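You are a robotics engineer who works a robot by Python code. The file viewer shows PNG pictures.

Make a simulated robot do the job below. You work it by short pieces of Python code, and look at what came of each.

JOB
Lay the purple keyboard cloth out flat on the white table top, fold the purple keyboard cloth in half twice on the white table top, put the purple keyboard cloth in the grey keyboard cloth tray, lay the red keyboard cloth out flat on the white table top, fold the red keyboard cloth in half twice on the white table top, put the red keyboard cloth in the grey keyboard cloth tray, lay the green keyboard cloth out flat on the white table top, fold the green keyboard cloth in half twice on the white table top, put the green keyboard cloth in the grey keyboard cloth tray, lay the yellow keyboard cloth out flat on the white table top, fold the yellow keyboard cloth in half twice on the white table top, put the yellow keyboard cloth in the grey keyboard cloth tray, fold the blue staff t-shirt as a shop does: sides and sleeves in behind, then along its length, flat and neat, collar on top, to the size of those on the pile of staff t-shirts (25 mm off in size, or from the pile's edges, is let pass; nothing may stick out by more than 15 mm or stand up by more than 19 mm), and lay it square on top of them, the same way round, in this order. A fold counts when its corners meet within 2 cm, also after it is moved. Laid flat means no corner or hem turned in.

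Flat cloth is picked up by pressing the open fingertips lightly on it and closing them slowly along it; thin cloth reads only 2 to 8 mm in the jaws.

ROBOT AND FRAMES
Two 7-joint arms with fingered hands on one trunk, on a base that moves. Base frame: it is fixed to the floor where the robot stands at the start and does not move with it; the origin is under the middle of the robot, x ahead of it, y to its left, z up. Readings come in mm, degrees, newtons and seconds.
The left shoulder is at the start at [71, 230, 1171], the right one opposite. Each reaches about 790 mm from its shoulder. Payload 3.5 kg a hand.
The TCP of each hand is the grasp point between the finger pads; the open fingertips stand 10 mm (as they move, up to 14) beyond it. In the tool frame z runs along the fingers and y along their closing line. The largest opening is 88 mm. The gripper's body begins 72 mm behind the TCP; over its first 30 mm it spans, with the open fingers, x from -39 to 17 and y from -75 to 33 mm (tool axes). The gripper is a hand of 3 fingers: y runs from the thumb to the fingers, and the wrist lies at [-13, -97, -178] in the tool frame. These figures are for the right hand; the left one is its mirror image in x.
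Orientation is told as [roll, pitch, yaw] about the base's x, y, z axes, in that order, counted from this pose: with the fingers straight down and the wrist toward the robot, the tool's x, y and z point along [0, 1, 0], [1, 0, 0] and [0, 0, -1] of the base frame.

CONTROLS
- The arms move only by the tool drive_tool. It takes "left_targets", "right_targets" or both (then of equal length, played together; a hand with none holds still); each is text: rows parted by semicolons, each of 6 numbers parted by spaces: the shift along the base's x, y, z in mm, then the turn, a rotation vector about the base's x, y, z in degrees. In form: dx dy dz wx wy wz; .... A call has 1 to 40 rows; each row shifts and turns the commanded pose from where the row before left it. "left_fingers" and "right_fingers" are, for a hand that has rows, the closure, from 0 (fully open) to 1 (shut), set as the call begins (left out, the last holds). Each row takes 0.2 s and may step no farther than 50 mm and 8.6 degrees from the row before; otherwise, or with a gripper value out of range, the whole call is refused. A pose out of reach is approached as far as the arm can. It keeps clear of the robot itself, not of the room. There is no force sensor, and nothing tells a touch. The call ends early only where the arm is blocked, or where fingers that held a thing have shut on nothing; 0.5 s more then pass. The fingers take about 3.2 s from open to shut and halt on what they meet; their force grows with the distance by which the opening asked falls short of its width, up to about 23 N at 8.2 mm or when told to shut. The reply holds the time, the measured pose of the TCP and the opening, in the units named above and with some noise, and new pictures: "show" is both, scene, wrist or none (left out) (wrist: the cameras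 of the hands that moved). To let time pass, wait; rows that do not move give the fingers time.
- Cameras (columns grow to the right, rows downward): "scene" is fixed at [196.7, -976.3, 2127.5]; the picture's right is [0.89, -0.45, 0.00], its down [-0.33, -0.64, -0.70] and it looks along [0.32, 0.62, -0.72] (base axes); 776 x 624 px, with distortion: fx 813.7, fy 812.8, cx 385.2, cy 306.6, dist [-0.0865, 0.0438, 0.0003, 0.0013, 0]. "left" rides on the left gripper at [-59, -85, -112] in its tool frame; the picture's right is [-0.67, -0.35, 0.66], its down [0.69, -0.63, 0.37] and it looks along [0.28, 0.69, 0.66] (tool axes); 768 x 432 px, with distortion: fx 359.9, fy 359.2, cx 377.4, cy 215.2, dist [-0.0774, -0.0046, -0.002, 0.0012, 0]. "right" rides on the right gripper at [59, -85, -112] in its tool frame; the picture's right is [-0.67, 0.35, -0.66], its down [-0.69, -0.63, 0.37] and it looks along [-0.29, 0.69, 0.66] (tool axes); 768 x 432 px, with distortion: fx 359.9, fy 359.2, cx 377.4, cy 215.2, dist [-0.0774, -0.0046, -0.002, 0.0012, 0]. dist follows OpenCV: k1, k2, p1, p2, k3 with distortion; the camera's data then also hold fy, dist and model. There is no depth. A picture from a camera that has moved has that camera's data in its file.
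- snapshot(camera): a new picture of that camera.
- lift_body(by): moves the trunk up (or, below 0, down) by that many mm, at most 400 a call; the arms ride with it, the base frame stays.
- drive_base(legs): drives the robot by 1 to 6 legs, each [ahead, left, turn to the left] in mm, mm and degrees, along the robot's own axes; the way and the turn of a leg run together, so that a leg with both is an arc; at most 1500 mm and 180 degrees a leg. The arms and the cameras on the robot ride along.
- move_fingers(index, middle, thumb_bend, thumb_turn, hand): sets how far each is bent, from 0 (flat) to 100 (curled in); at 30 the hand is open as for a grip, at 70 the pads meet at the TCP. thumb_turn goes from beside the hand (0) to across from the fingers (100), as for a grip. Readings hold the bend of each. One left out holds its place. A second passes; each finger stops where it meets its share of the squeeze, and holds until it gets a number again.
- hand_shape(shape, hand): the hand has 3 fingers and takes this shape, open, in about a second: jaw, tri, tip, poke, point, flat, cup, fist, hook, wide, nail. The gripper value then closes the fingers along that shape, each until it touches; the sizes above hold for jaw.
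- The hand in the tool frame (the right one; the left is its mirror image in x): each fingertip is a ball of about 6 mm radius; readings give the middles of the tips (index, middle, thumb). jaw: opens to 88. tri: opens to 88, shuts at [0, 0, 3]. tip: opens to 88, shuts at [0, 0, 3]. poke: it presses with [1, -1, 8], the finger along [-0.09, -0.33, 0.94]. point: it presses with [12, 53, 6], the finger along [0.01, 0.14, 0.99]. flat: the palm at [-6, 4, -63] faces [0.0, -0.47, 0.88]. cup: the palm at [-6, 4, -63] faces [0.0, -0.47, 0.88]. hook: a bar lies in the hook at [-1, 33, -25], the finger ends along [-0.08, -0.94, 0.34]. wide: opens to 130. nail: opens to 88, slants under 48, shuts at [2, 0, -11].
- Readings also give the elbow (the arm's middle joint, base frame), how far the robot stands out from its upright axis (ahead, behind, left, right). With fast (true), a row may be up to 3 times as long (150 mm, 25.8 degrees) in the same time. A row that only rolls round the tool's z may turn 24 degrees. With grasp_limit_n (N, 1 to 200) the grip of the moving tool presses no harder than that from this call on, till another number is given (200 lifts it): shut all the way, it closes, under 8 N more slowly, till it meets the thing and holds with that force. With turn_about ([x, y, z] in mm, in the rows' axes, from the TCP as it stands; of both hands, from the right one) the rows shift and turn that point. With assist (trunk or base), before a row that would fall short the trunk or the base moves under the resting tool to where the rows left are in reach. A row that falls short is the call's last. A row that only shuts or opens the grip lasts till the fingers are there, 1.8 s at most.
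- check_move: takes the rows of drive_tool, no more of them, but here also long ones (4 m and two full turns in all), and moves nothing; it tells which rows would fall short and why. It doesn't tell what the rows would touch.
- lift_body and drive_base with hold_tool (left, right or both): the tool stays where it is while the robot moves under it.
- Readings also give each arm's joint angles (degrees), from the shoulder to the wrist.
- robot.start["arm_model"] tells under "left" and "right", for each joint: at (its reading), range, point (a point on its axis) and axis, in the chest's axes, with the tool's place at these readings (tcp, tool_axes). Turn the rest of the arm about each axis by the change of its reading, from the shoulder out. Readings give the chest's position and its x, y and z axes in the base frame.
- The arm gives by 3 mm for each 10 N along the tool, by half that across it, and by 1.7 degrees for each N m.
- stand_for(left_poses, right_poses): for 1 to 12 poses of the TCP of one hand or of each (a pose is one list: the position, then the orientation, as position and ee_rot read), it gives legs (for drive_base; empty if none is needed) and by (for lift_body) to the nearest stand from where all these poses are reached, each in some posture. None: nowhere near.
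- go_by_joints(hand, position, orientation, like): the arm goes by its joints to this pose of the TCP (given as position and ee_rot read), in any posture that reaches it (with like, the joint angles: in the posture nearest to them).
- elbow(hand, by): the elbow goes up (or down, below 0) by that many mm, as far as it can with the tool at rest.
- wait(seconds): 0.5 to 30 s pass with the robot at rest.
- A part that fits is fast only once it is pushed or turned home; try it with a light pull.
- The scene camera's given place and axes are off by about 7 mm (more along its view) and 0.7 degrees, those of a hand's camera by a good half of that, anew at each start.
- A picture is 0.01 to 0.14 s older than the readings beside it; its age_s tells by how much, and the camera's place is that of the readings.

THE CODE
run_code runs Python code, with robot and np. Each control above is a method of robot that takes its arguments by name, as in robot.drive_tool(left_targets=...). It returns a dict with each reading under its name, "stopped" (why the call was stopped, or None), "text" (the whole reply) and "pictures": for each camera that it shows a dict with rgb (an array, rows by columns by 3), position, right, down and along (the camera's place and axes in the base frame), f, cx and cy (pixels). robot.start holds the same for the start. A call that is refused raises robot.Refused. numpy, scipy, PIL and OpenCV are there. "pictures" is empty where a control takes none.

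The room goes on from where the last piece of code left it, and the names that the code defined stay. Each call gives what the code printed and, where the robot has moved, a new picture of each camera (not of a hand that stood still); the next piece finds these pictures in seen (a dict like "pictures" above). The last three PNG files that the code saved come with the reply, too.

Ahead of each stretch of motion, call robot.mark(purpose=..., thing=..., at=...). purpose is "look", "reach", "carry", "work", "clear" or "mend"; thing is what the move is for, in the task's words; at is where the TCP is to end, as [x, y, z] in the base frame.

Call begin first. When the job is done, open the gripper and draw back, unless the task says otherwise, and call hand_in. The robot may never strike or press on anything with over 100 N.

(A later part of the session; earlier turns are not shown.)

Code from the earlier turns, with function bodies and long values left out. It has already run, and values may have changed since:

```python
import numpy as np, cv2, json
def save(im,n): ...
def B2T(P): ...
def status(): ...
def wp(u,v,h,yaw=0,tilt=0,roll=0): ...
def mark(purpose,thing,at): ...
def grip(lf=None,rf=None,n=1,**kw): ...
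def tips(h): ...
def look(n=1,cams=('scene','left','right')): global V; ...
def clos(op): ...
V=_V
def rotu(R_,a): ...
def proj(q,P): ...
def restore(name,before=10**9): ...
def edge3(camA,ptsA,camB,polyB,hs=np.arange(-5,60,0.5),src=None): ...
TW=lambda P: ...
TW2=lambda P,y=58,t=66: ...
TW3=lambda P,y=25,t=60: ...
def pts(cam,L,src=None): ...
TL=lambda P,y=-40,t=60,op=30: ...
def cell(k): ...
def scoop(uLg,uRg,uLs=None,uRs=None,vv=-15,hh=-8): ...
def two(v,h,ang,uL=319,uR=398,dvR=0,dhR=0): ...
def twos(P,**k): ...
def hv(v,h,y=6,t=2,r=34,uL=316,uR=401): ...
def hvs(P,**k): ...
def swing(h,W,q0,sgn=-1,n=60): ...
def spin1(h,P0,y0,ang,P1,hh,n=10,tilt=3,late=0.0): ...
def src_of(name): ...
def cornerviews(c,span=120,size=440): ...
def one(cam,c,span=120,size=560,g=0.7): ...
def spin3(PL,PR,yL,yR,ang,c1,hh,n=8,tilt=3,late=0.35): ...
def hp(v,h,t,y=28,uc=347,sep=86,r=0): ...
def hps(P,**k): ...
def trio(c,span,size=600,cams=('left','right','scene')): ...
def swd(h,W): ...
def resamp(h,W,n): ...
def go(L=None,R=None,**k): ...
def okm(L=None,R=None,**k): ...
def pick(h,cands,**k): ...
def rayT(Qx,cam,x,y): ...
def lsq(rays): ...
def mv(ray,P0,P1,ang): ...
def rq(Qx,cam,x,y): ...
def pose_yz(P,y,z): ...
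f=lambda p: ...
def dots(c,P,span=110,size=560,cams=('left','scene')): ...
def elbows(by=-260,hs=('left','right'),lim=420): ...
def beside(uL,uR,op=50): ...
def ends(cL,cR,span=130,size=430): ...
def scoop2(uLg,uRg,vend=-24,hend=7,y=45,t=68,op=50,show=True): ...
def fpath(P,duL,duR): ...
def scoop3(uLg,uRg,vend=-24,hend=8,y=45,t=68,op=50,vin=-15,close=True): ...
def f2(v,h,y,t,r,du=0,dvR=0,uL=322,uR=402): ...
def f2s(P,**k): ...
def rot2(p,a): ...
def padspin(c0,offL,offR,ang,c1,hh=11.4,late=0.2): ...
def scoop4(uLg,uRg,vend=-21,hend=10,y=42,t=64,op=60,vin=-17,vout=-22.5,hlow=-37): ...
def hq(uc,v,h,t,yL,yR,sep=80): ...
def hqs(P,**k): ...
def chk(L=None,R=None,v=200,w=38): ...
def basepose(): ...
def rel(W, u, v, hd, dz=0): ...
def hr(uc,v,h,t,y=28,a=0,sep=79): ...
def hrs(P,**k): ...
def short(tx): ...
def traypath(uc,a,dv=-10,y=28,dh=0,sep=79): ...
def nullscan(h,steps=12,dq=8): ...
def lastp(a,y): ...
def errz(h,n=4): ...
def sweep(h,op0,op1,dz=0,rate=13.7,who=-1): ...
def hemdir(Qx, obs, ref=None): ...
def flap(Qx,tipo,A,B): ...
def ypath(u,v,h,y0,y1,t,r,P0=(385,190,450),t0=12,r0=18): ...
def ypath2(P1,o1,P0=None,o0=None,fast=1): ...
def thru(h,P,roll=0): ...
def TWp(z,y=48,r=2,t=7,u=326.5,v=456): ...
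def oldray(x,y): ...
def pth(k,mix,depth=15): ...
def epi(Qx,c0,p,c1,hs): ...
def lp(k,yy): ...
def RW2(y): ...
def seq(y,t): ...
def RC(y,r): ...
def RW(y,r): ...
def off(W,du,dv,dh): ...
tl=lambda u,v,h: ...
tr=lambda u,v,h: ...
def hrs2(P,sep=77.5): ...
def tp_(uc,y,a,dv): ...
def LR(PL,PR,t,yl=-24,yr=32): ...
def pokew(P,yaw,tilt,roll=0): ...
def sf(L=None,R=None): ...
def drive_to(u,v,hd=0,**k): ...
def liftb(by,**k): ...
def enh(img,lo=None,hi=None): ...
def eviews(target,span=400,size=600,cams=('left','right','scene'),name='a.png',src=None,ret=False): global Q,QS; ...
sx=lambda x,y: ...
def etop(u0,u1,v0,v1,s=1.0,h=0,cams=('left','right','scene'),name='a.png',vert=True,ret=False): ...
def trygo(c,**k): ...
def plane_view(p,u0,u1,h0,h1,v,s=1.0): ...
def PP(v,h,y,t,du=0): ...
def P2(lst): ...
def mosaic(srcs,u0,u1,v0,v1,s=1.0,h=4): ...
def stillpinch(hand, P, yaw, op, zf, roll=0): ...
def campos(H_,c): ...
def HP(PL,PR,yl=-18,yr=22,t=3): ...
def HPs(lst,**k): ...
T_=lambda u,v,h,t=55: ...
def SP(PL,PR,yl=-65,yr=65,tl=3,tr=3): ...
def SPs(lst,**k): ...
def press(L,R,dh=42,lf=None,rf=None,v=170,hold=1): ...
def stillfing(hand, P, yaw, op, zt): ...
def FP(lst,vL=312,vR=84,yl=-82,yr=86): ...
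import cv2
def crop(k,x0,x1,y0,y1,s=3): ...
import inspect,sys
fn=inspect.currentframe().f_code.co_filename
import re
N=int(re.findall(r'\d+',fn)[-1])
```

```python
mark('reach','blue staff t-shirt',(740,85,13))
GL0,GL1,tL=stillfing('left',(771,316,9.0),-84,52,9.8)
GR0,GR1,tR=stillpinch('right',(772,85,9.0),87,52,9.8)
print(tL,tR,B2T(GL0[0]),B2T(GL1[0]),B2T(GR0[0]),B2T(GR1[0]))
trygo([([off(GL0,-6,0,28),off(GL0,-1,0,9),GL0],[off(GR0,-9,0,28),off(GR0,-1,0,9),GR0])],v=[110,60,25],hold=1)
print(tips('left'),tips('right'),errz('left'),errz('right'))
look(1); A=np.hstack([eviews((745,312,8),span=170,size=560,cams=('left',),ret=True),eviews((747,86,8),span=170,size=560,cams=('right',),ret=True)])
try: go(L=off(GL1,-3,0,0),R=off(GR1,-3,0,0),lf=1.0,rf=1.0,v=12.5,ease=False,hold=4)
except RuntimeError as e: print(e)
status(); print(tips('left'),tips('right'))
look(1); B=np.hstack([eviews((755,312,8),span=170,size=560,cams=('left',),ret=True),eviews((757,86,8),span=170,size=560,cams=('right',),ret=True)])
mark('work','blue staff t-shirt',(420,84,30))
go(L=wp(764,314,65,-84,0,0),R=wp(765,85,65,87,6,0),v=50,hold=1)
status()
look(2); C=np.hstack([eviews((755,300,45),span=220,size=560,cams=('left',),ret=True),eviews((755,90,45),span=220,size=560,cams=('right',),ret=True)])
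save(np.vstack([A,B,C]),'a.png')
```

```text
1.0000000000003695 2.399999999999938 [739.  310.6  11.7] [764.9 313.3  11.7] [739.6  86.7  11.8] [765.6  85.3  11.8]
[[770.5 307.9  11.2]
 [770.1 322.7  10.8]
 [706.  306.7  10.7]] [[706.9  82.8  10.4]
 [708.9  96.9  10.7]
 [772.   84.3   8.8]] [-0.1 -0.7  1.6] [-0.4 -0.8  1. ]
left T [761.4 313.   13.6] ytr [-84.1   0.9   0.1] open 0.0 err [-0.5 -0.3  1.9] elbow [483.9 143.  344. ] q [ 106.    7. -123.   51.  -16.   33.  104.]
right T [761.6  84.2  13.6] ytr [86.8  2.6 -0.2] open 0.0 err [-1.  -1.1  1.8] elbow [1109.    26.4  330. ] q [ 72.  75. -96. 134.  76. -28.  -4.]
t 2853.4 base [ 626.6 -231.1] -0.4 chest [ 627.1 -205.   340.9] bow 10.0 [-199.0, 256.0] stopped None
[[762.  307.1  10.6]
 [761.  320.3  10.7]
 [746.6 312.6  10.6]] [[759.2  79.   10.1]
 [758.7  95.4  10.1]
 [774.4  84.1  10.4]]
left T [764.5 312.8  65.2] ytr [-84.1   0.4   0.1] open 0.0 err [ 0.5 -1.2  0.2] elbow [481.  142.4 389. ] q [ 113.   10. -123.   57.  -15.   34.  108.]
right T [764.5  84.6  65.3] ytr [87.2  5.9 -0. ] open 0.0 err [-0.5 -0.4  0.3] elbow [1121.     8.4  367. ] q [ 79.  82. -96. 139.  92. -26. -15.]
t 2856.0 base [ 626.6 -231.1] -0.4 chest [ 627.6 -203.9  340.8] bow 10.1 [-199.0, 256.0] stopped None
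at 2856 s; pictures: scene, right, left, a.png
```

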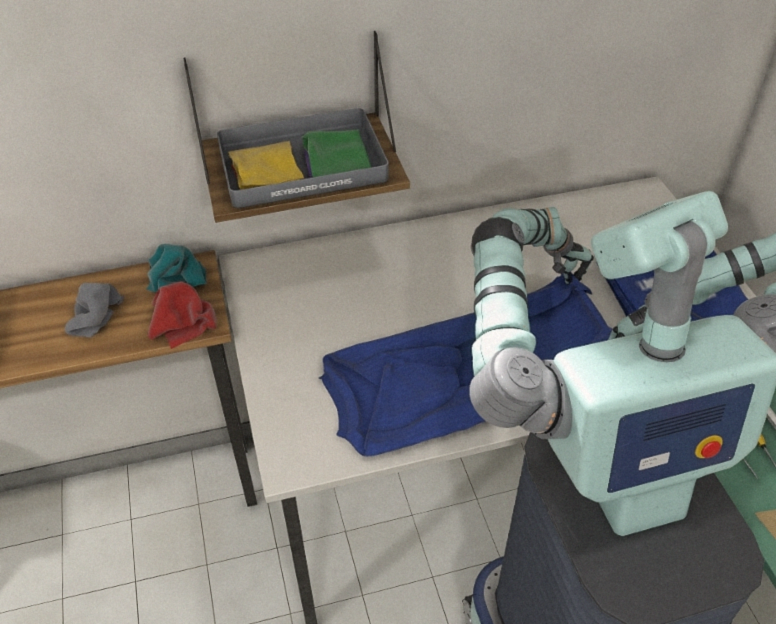

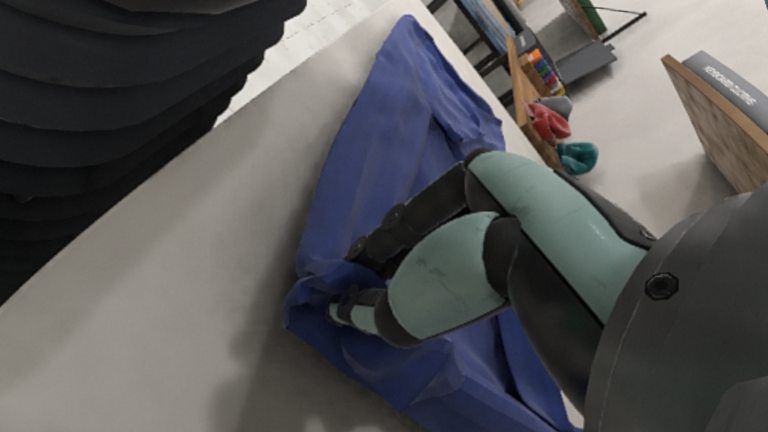

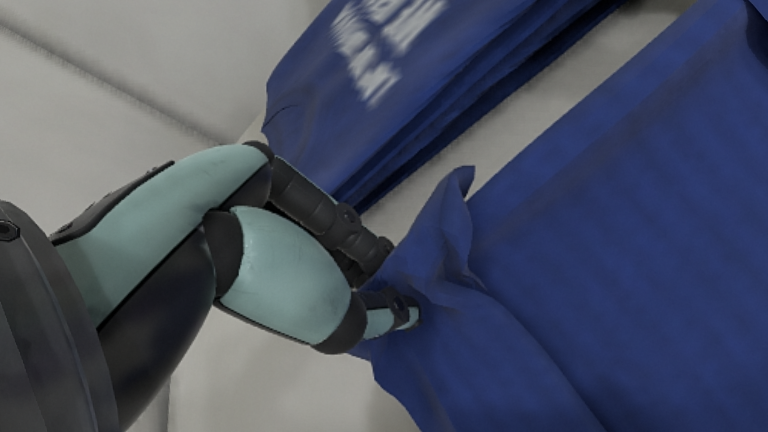

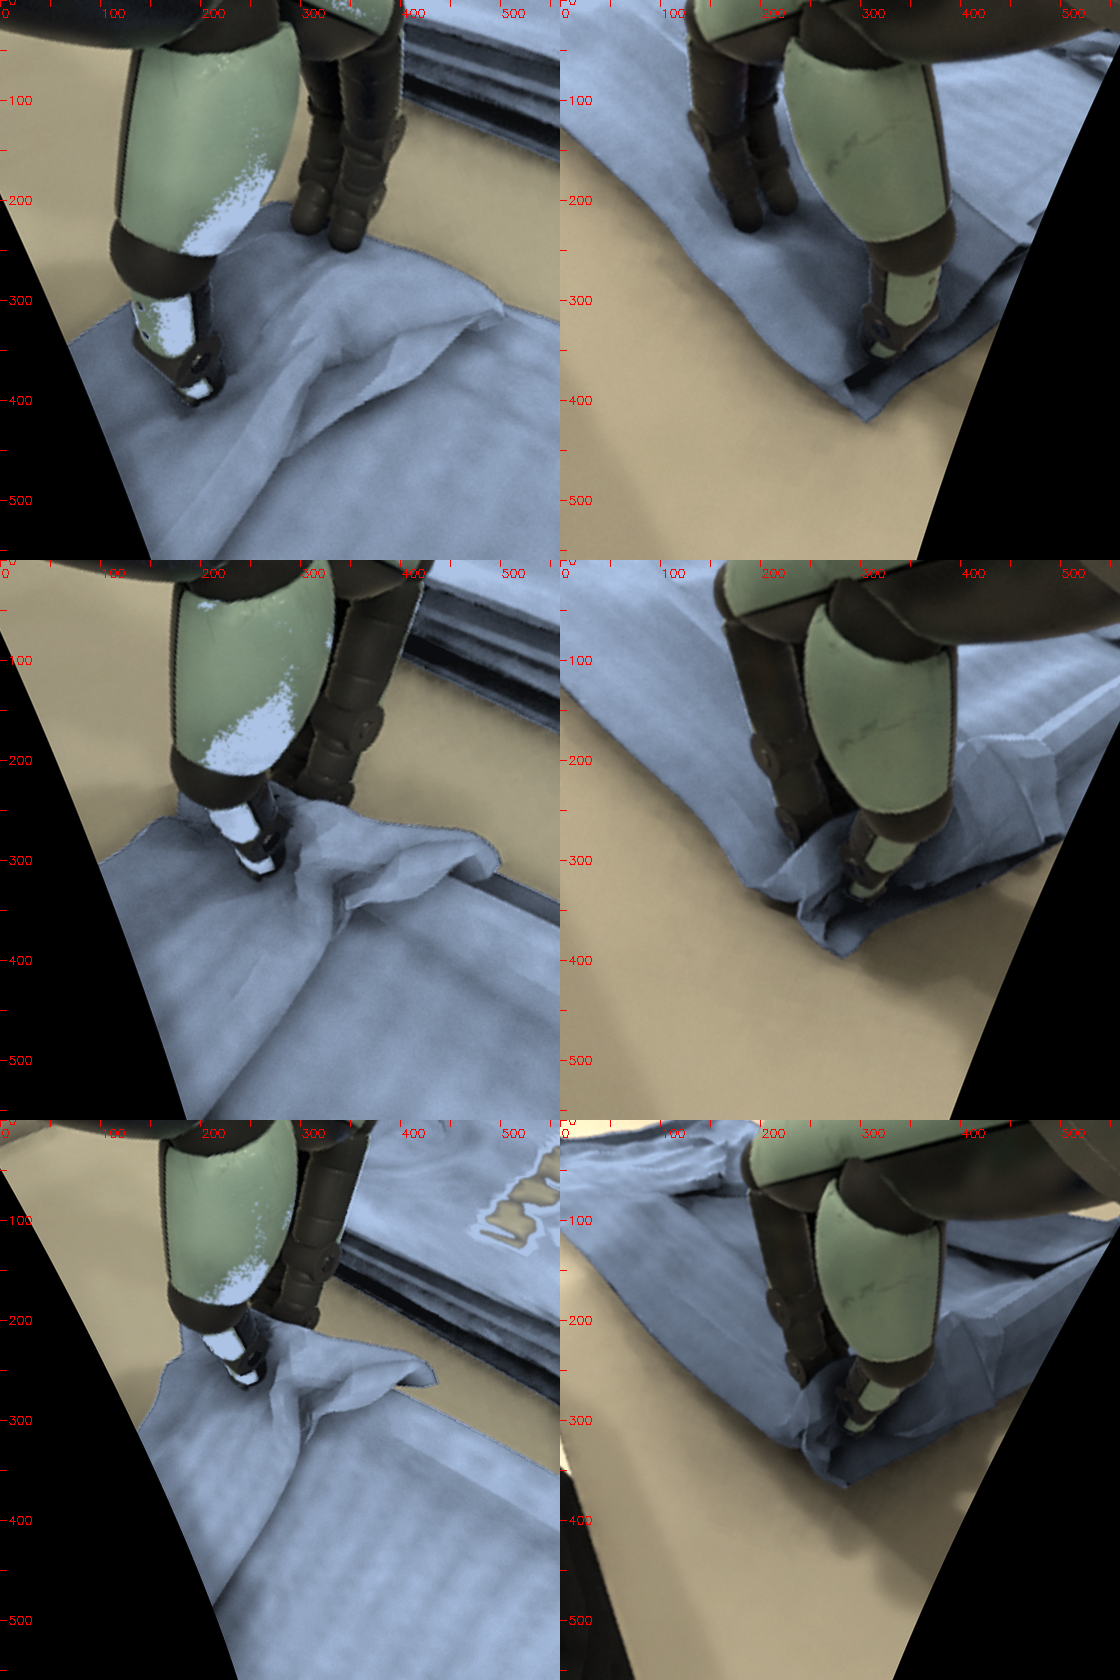

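```python
kw=dict(vL=313,vR=85,yl=-83,yr=87)
L_,R_=FP([(770,120,5,13),(774,185,11,13)],**kw)
trygo([(L_,R_)],v=90,hold=2)
status(); print(tips('left'),tips('right')); look(2)
save(np.hstack([enh(V['left']['rgb']),enh(V['right']['rgb'])]),'a.png')
save(crop('scene',330,680,170,470,4),'b.png')
```

```text
left T [774.2 312.  184.8] ytr [-83.1  11.    0. ] open 0.0 err [ 0.2 -1.  -0.2] elbow [437.  138.3 454. ] q [ 122.   22. -115.   69.  -11.   32.  108.]
right T [773.6  84.2 185.4] ytr [86.9 12.9  0.1] open 0.0 err [-0.4 -0.8  0.4] elbow [1142.1  -58.7  419. ] q [ 84.  98. -80. 144. 136. -36. -37.]
t 2858.6 base [ 626.6 -231.1] -0.4 chest [ 627.4 -204.2  340.8] bow 10.1 [-199.0, 256.0] stopped None
[[776.1 306.1 182.5]
 [775.3 320.4 180.6]
 [761.  310.4 178.6]] [[770.7  78.9 182.3]
 [767.9  90.7 181.2]
 [784.7  85.6 180.3]]
at 2859 s; pictures: scene, right, left, a.png, b.png
```

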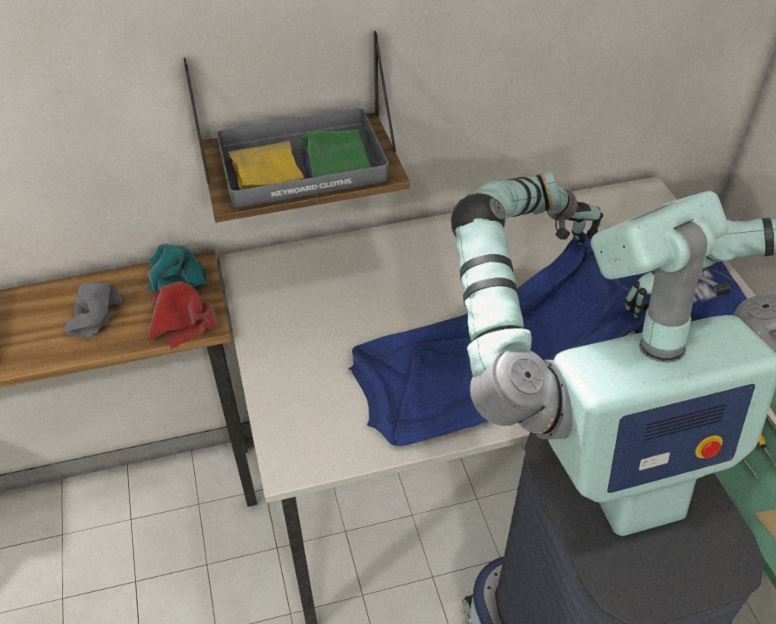

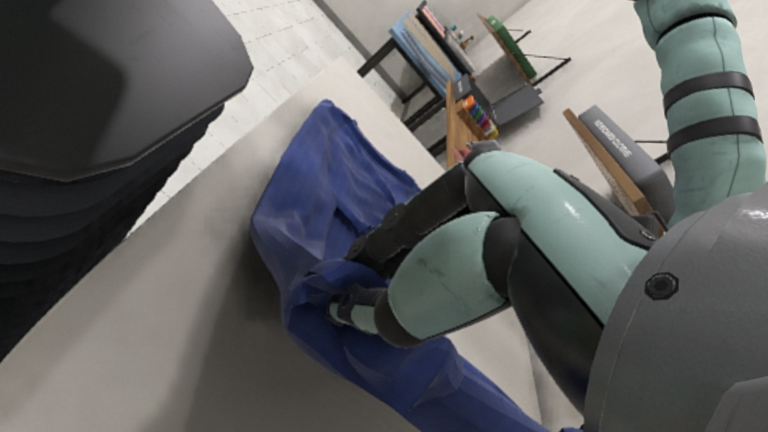

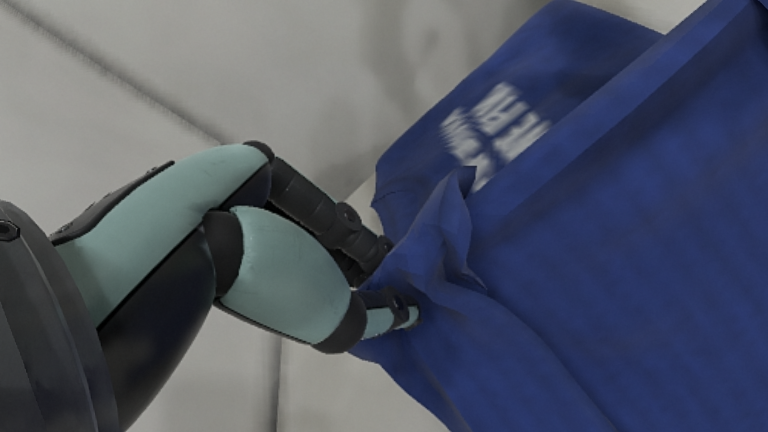

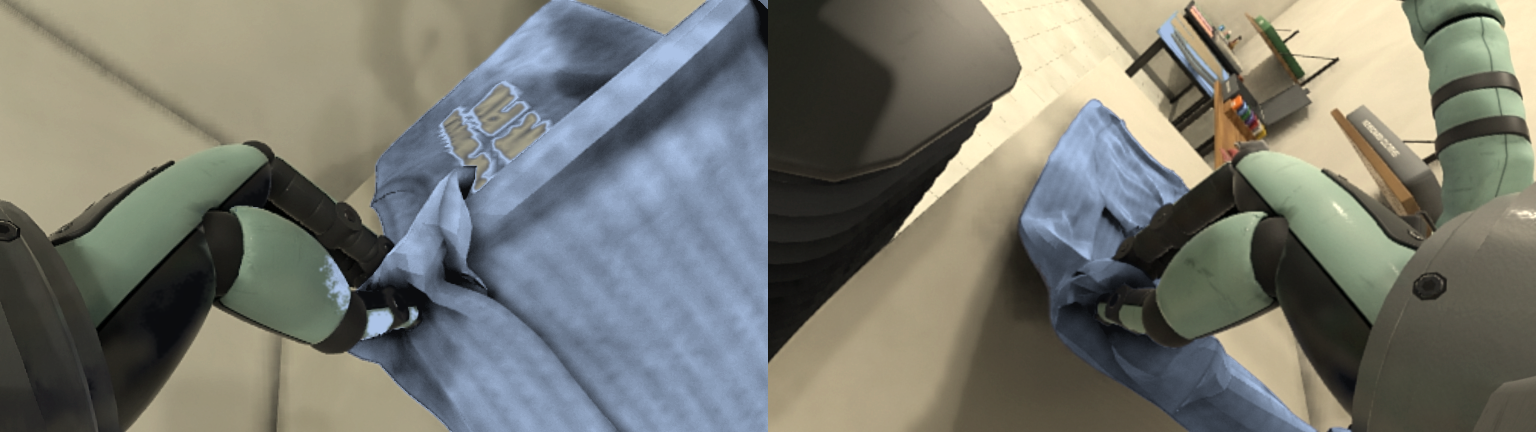

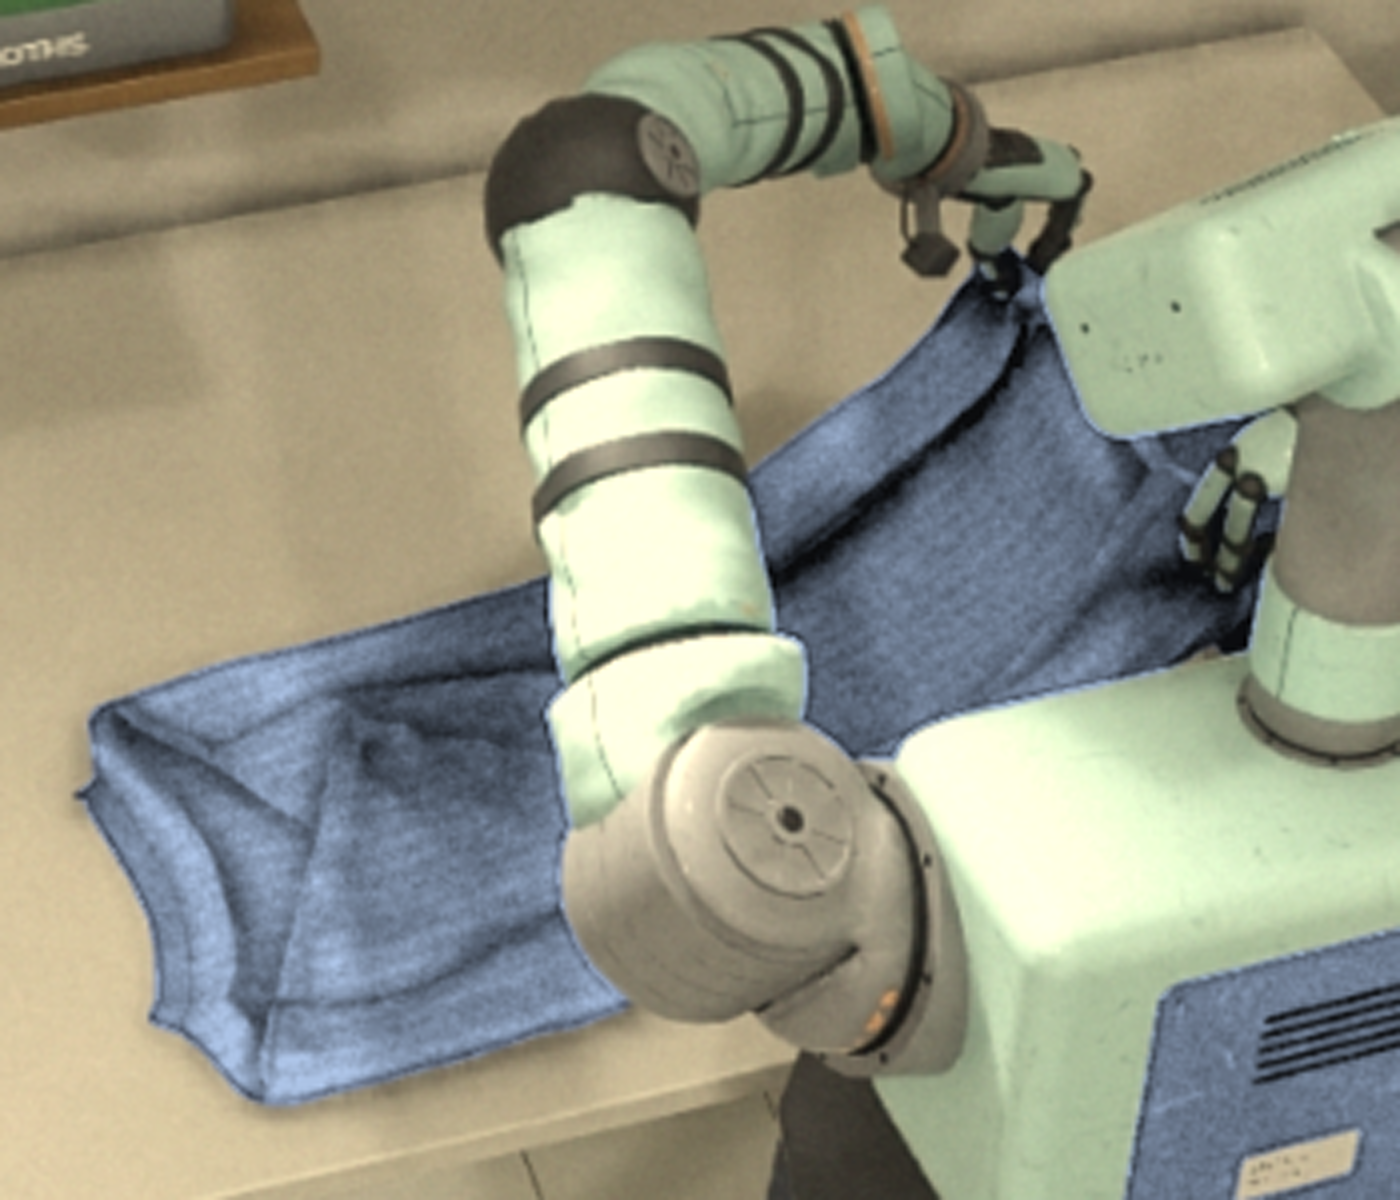

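```python
c=[]
for uu in (815,800,785):
    L_,R_=FP([(785,240,16,12),(uu,290,21,10)],**kw); c.append((L_,R_))
trygo(c,v=90,hold=2)
status(); print(tips('left'),tips('right')); look(3)
etop(200,700,-40,400,2.2,8,cams=('scene',),name='c.png')
save(etop(200,760,-40,400,2.0,8,cams=('right',),ret=True),'a.png')
```

```text
left T [815.  312.2 290.2] ytr [-83.   21.1  -0.1] open 0.0 err [-0.  -0.8  0.2] elbow [438.2 127.3 482. ] q [ 126.   24. -108.   66.   -8.   34.  109.]
right T [814.2  85.1 290.2] ytr [87.  10.2  0.1] open 0.0 err [-0.8  0.1  0.2] elbow [1145.6 -114.2  449. ] q [ 95. 109. -68. 138. 163. -61. -32.]
t 2861.0 base [ 626.6 -231.1] -0.4 chest [ 627.6 -204.3  340.8] bow 10.1 [-199.0, 256.0] stopped None
[[817.4 306.3 288.2]
 [816.8 320.6 286.5]
 [803.1 310.7 281.7]] [[811.4  79.8 287. ]
 [808.7  91.6 285.8]
 [825.5  86.5 285.6]]
at 2862 s; pictures: scene, right, left, c.png, a.png
```

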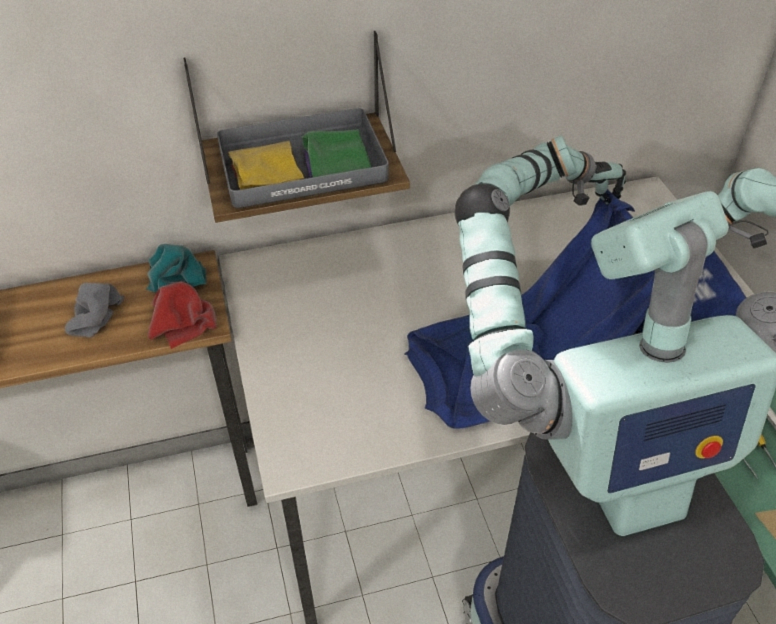

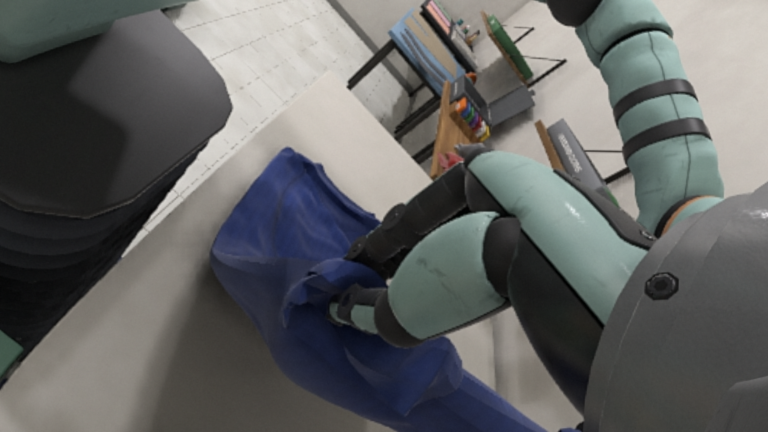

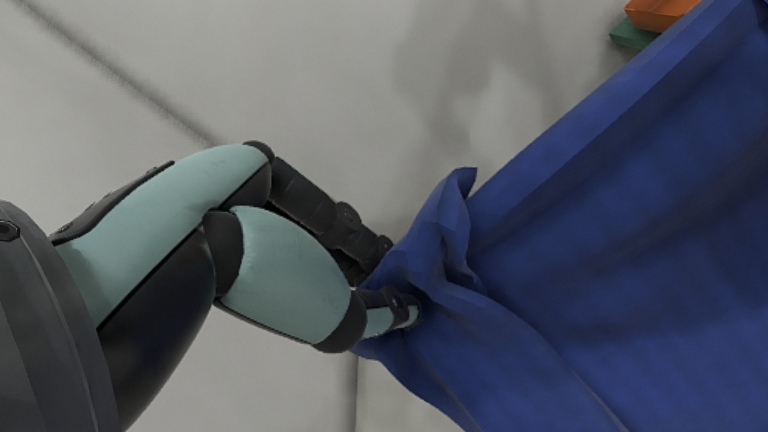

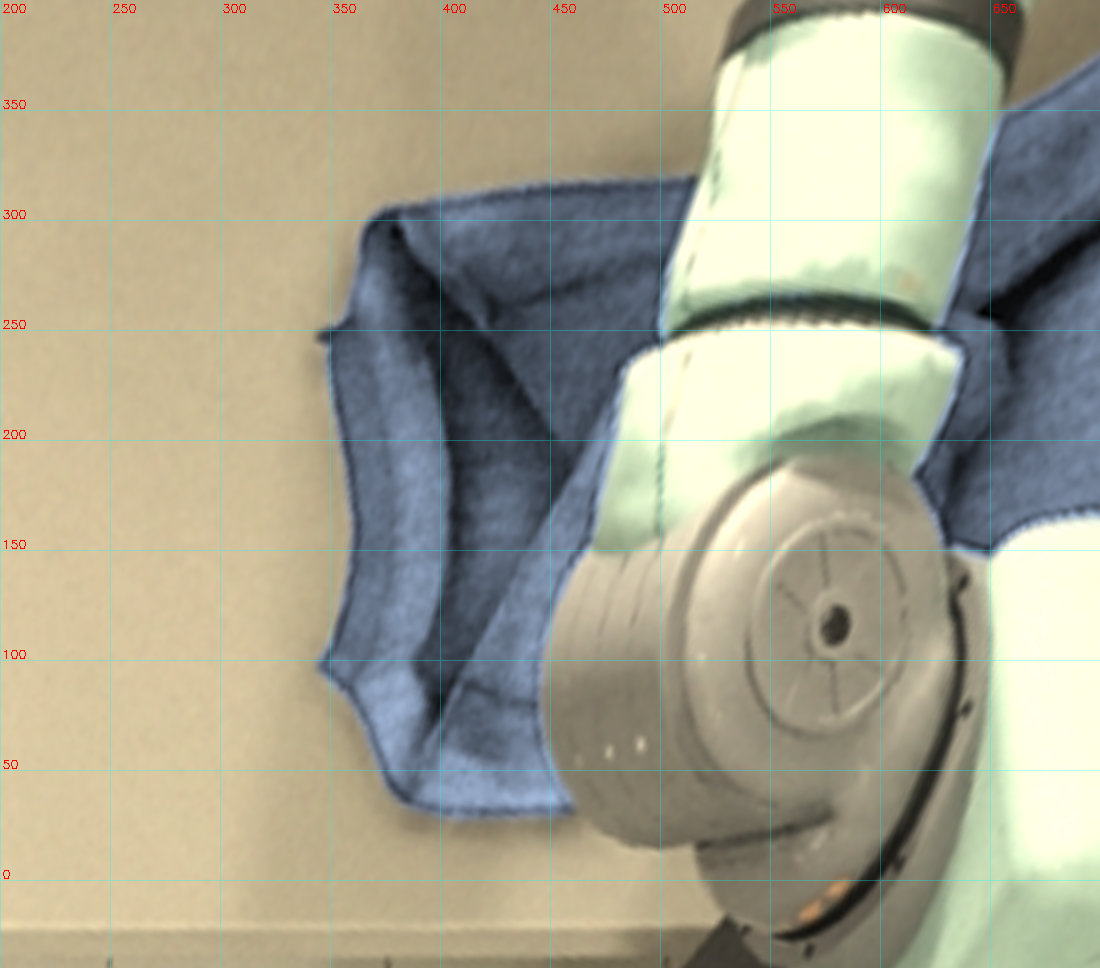

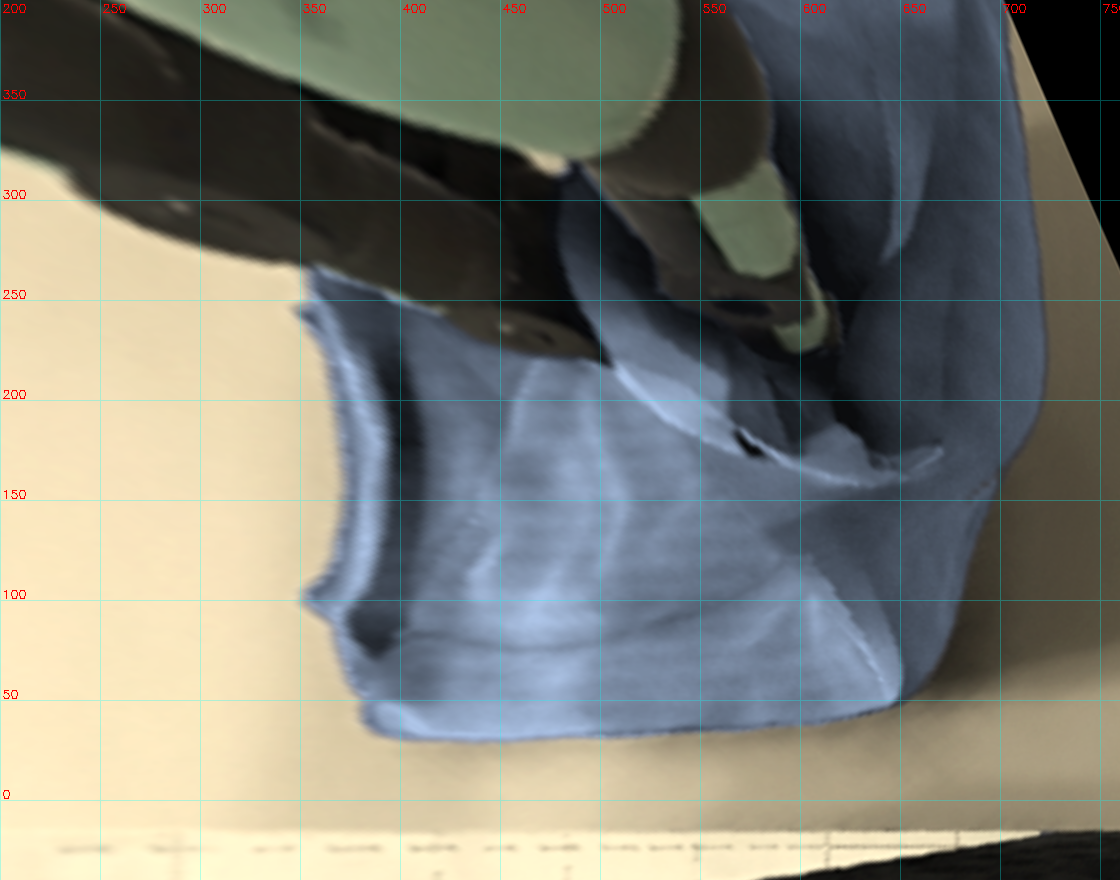

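```python
def FQ(lst,ang=2.7,hw=114,yl=-83,yr=87):
    L=[];R=[]
    for u,v,h,tl,tr,f in lst:
        a=np.radians(ang*f); L.append(wp(u-hw*np.sin(a),v+hw*np.cos(a),h,yl+ang*f,tl,0)); R.append(wp(u+hw*np.sin(a),v-hw*np.cos(a),h,yr+ang*f,tr,0))
    return L,R
lay=[(735,193,280,20,3,.4),(665,187,250,21,-5,.8),(590,181,195,24,-12,1),(520,176,125,30,-20,1),(478,174,68,35,-25,1),(460,173,36,40,-28,1)]
L_,R_=FQ(lay)
ok,n,tx=chk(L_,R_,150,38); print(ok,n,tx[:700])
for bu,bv in((560,-231),(530,-231),(560,-255),(500,-231)):
    ok,n,tx=chk([rel(w,bu,bv,0) for w in L_],[rel(w,bu,bv,0) for w in R_],220,42); print(bu,bv,ok,n,tx[:400])
```

```text
True 17 every row is in reach
left fingertips at the last pose, as now bent (base frame): [[864.0, 26.0, 815.0], [865.0, 40.0, 814.0], [852.0, 32.0, 805.0]]
right fingertips at the last pose, as now bent (base frame): [[823.0, -198.0, 813.0], [823.0, -186.0, 810.0], [836.0, -195.0, 819.0]]
560 -231 True 11 every row is in reach
left fingertips at the last pose, as now bent (base frame): [[932.0, 12.0, 814.0], [934.0, 26.0, 814.0], [921.0, 18.0, 805.0]]
right fingertips at the last pose, as now bent (base frame): [[890.0, -212.0, 813.0], [891.0, -200.0, 809.0], [903.0, -209.0, 819.0]]
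530 -231 True 12 every row is in reach
left fingertips at the last pose, as now bent (base frame): [[962.0, 5.0, 815.0], [963.0, 19.0, 814.0], [950.0, 12.0, 805.0]]
right fingertips at the last pose, as now bent (base frame): [[919.0, -218.0, 813.0], [920.0, -206.0, 810.0], [932.0, -215.0, 819.0]]
560 -255 True 11 every row is in reach
left fingertips at the last pose, as now bent (base frame): [[937.0, 35.0, 814.0], [939.0, 49.0, 814.0], [926.0, 42.0, 805.0]]
right fingertips at the last pose, as now bent (base frame): [[895.0, -189.0, 813.0], [896.0, -177.0, 809.0], [908.0, -185.0, 819.0]]
500 -231 True 11 every row is in reach
left fingertips at the last pose, as now bent (base frame): [[991.0, -1.0, 815.0], [992.0, 13.0, 814.0], [980.0, 6.0, 805.0]]
right fingertips at the last pose, as now bent (base frame): [[949.0, -225.0, 813.0], [950.0, -213.0, 810.0], [962.0, -222.0, 819.0]]
at 2862 s; pictures: scene
```

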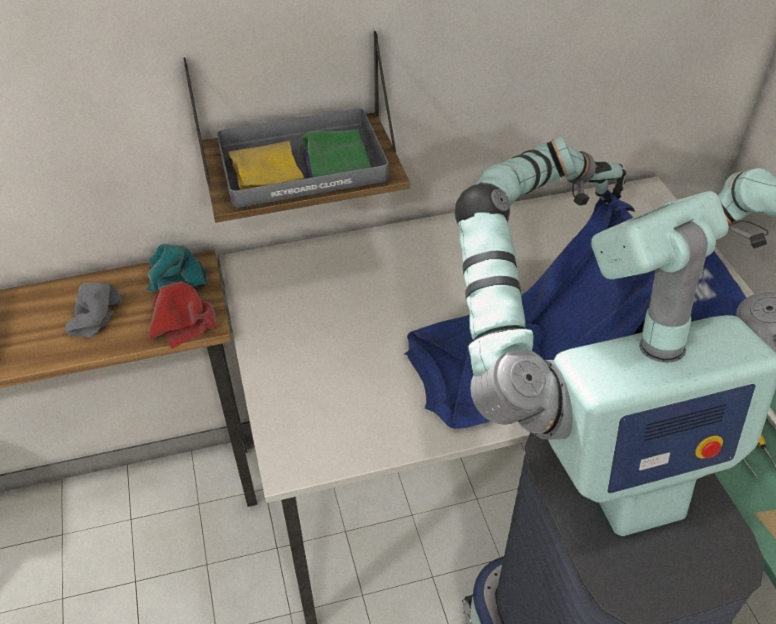

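```python
mark('work','blue staff t-shirt',(465,60,36))
lay=[(735,193,280,20,3,.4),(665,187,250,21,-5,.8),(590,181,195,24,-12,1),(522,176,130,30,-20,1),(476,174,80,35,-25,1)]
L_,R_=FQ(lay)
trygo([(L_,R_)],v=110,hold=2)
status(); look(3)
save(np.hstack([enh(V['left']['rgb']),enh(V['right']['rgb'])]),'b.png')
etop(280,780,-40,400,1.7,10,cams=('left','right'),name='a.png',vert=False)
etop(280,780,-40,400,2.0,8,cams=('scene',),name='c.png')
```

```text
left T [471.3 288.2  79.8] ytr [-80.2  34.9   0. ] open 0.0 err [ 0.7  0.3 -0.2] elbow [163.7  52.6 316. ] q [ 73.  69. -88.  90.  -9.  47.  53.]
right T [481.1  59.8  80.5] ytr [ 90.1 -25.    0. ] open 0.0 err [-0.2 -0.4  0.5] elbow [746.3 129.4 411. ] q [117.   8. -96.  98. 110. -60.  39.]
t 2866.9 base [ 626.6 -231.1] -0.4 chest [ 624.1 -203.7  340.1] bow 10.2 [-199.0, 256.0] stopped None
at 2867 s; pictures: scene, right, left, b.png, a.png, c.png
```

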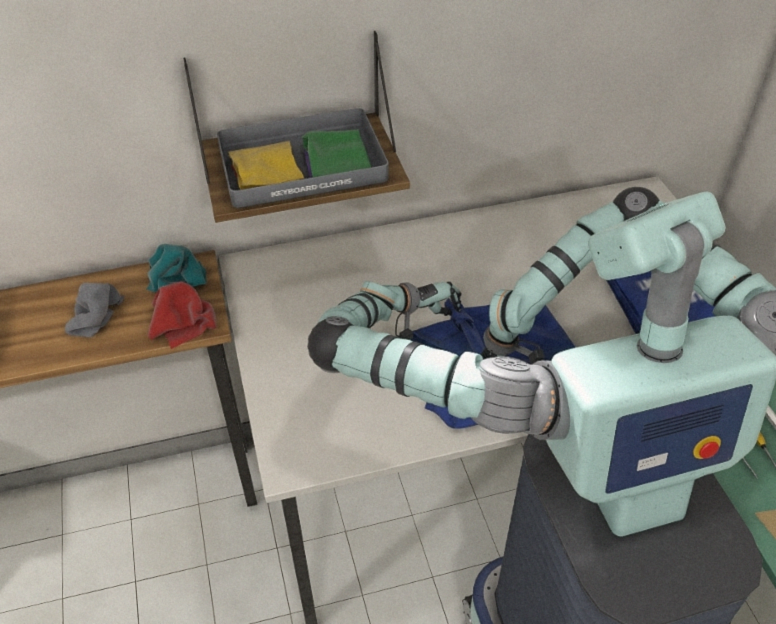

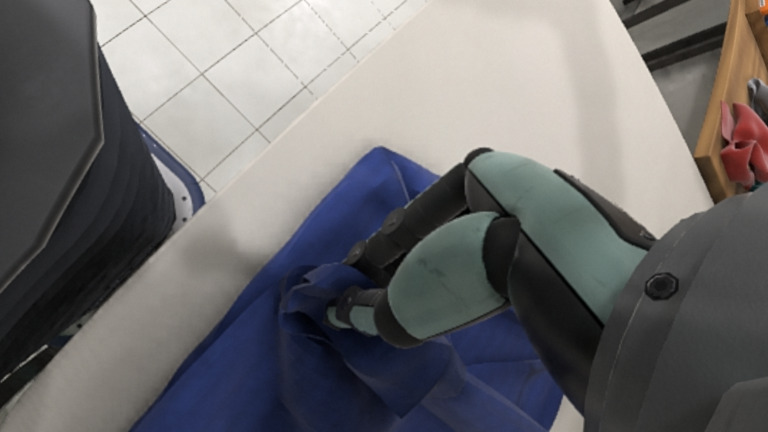

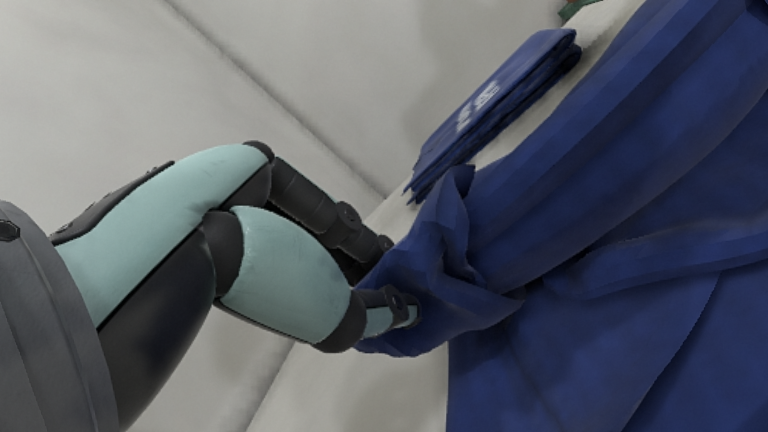

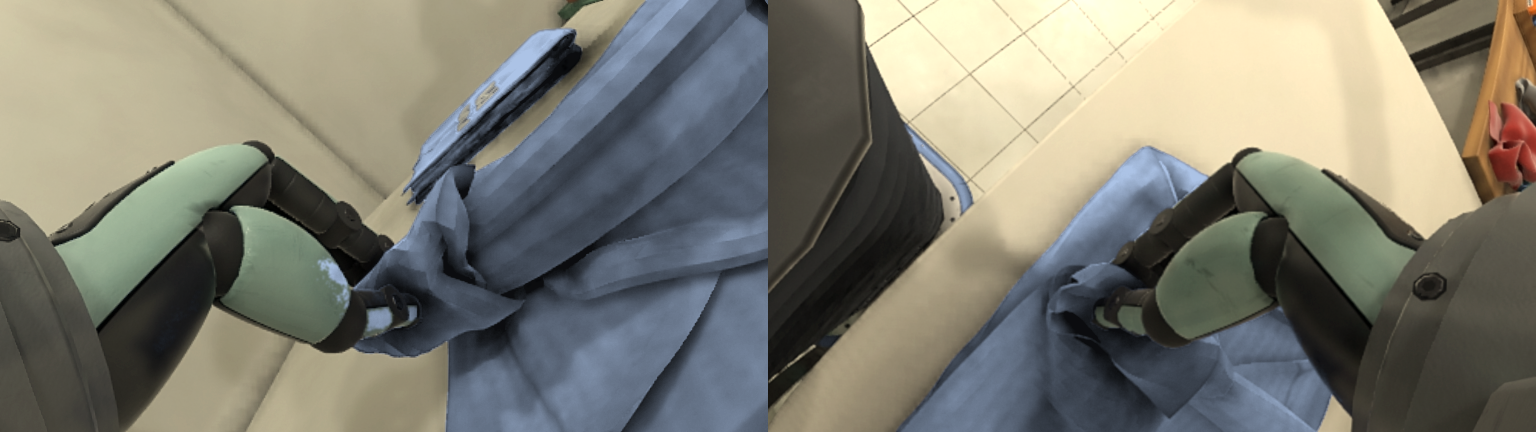

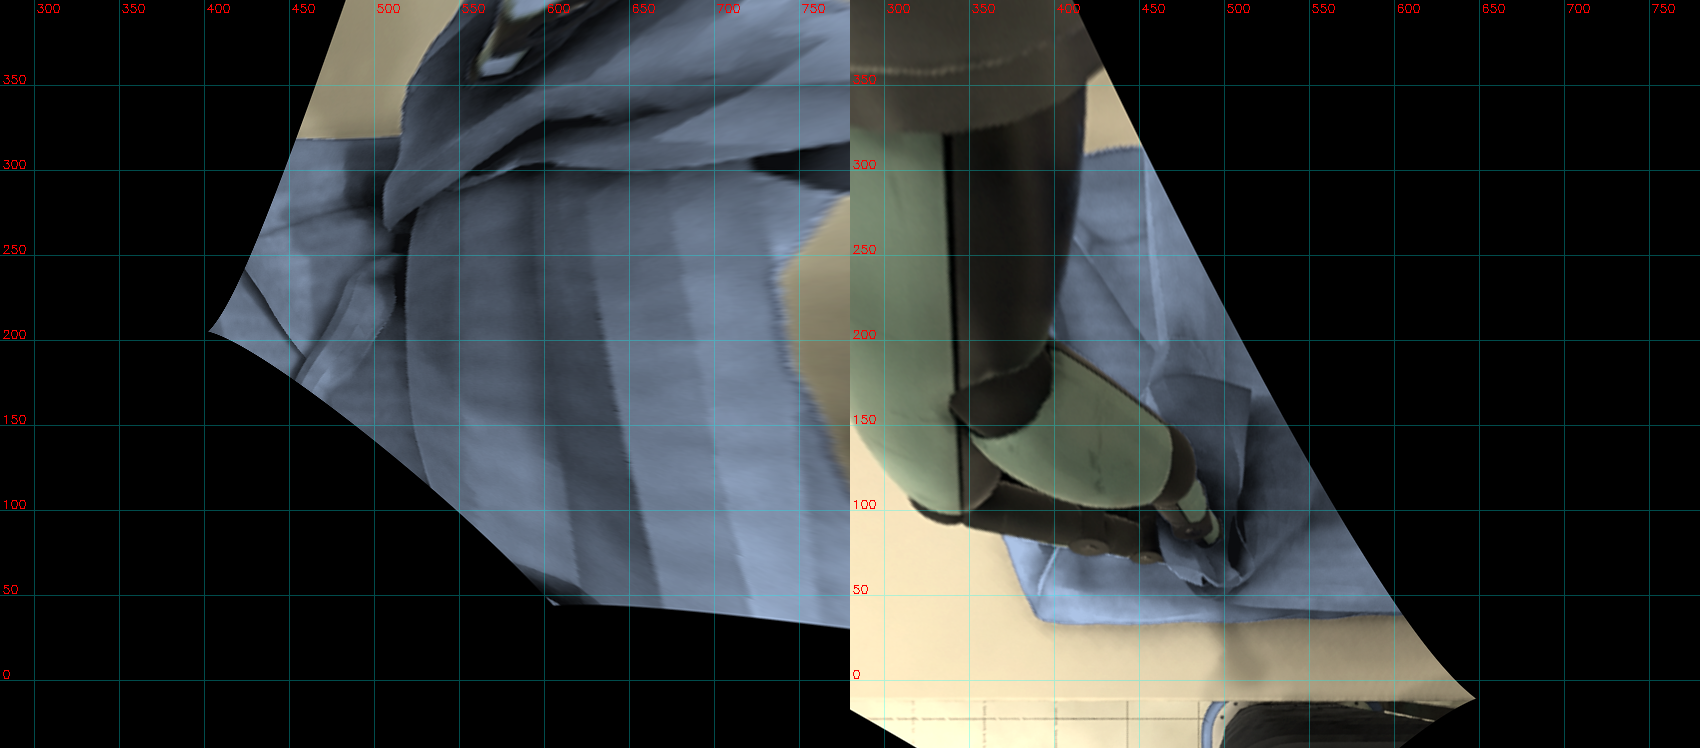

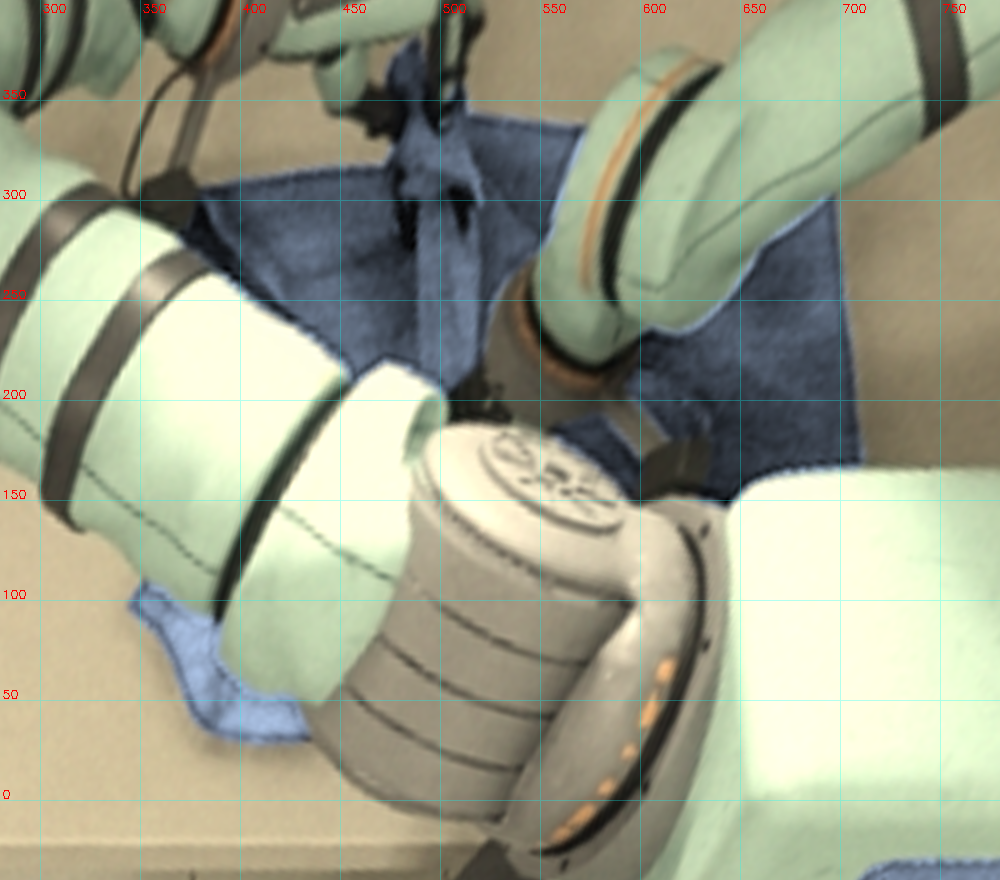

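```python
trygo([([wp(457,287,58,-79,32,0),wp(455,287,38,-79,28,0)],[wp(475,59,58,91,-25,0),wp(475,59,38,91,-25,0)])],v=60,hold=1)
print(tips('left'),tips('right'),errz('left'),errz('right'))
mark('clear','blue staff t-shirt',(450,59,45))
try: trygo([([wp(452,287,43,-79,12,0)],[wp(472,59,43,91,-12,0)])],lf=clos(48),rf=clos(48),v=20,w=10,hold=2)
except RuntimeError as e: print(e)
status(); print(tips('left'),tips('right')); look(3)
save(np.hstack([enh(V['left']['rgb']),enh(V['right']['rgb'])]),'b.png')
save(np.hstack([eviews((450,270,30),span=220,size=800,cams=('left',),ret=True),eviews((460,75,30),span=220,size=800,cams=('right',),ret=True)]),'a.png')
etop(280,780,-40,400,2.0,8,cams=('scene',),name='c.png')
```

```text
[[459.5 281.6  37.5]
 [457.9 295.   36.1]
 [444.4 286.   29.4]] [[476.3  53.8  36.4]
 [472.6  68.   33.9]
 [488.5  60.3  42.2]] [ 0.7 -0.2  0.7] [-0.6 -0.1  0.7]
left T [452.6 287.3  43.9] ytr [-79.   12.4   0.1] open 48.3 err [0.6 0.3 0.9] elbow [188.8  79.3 369. ] q [  91.   66. -109.   93.  -21.   34.   77.]
right T [471.8  59.   44.2] ytr [ 90.9 -12.1  -0.2] open 47.6 err [-0.2  0.   1.2] elbow [775.9 144.7 369. ] q [108.  11. -98. 104.  86. -48.  45.]
t 2872.5 base [ 626.6 -231.1] -0.4 chest [ 624.2 -203.6  340.1] bow 10.2 [-199.0, 256.0] stopped None
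[[482.9 288.6  47.4]
 [480.6 301.7  47.2]
 [422.3 282.1  35.2]] [[443.7  53.3  34.9]
 [443.2  67.1  35. ]
 [502.6  59.5  48.1]]
at 2873 s; pictures: scene, right, left, b.png, a.png, c.png
```

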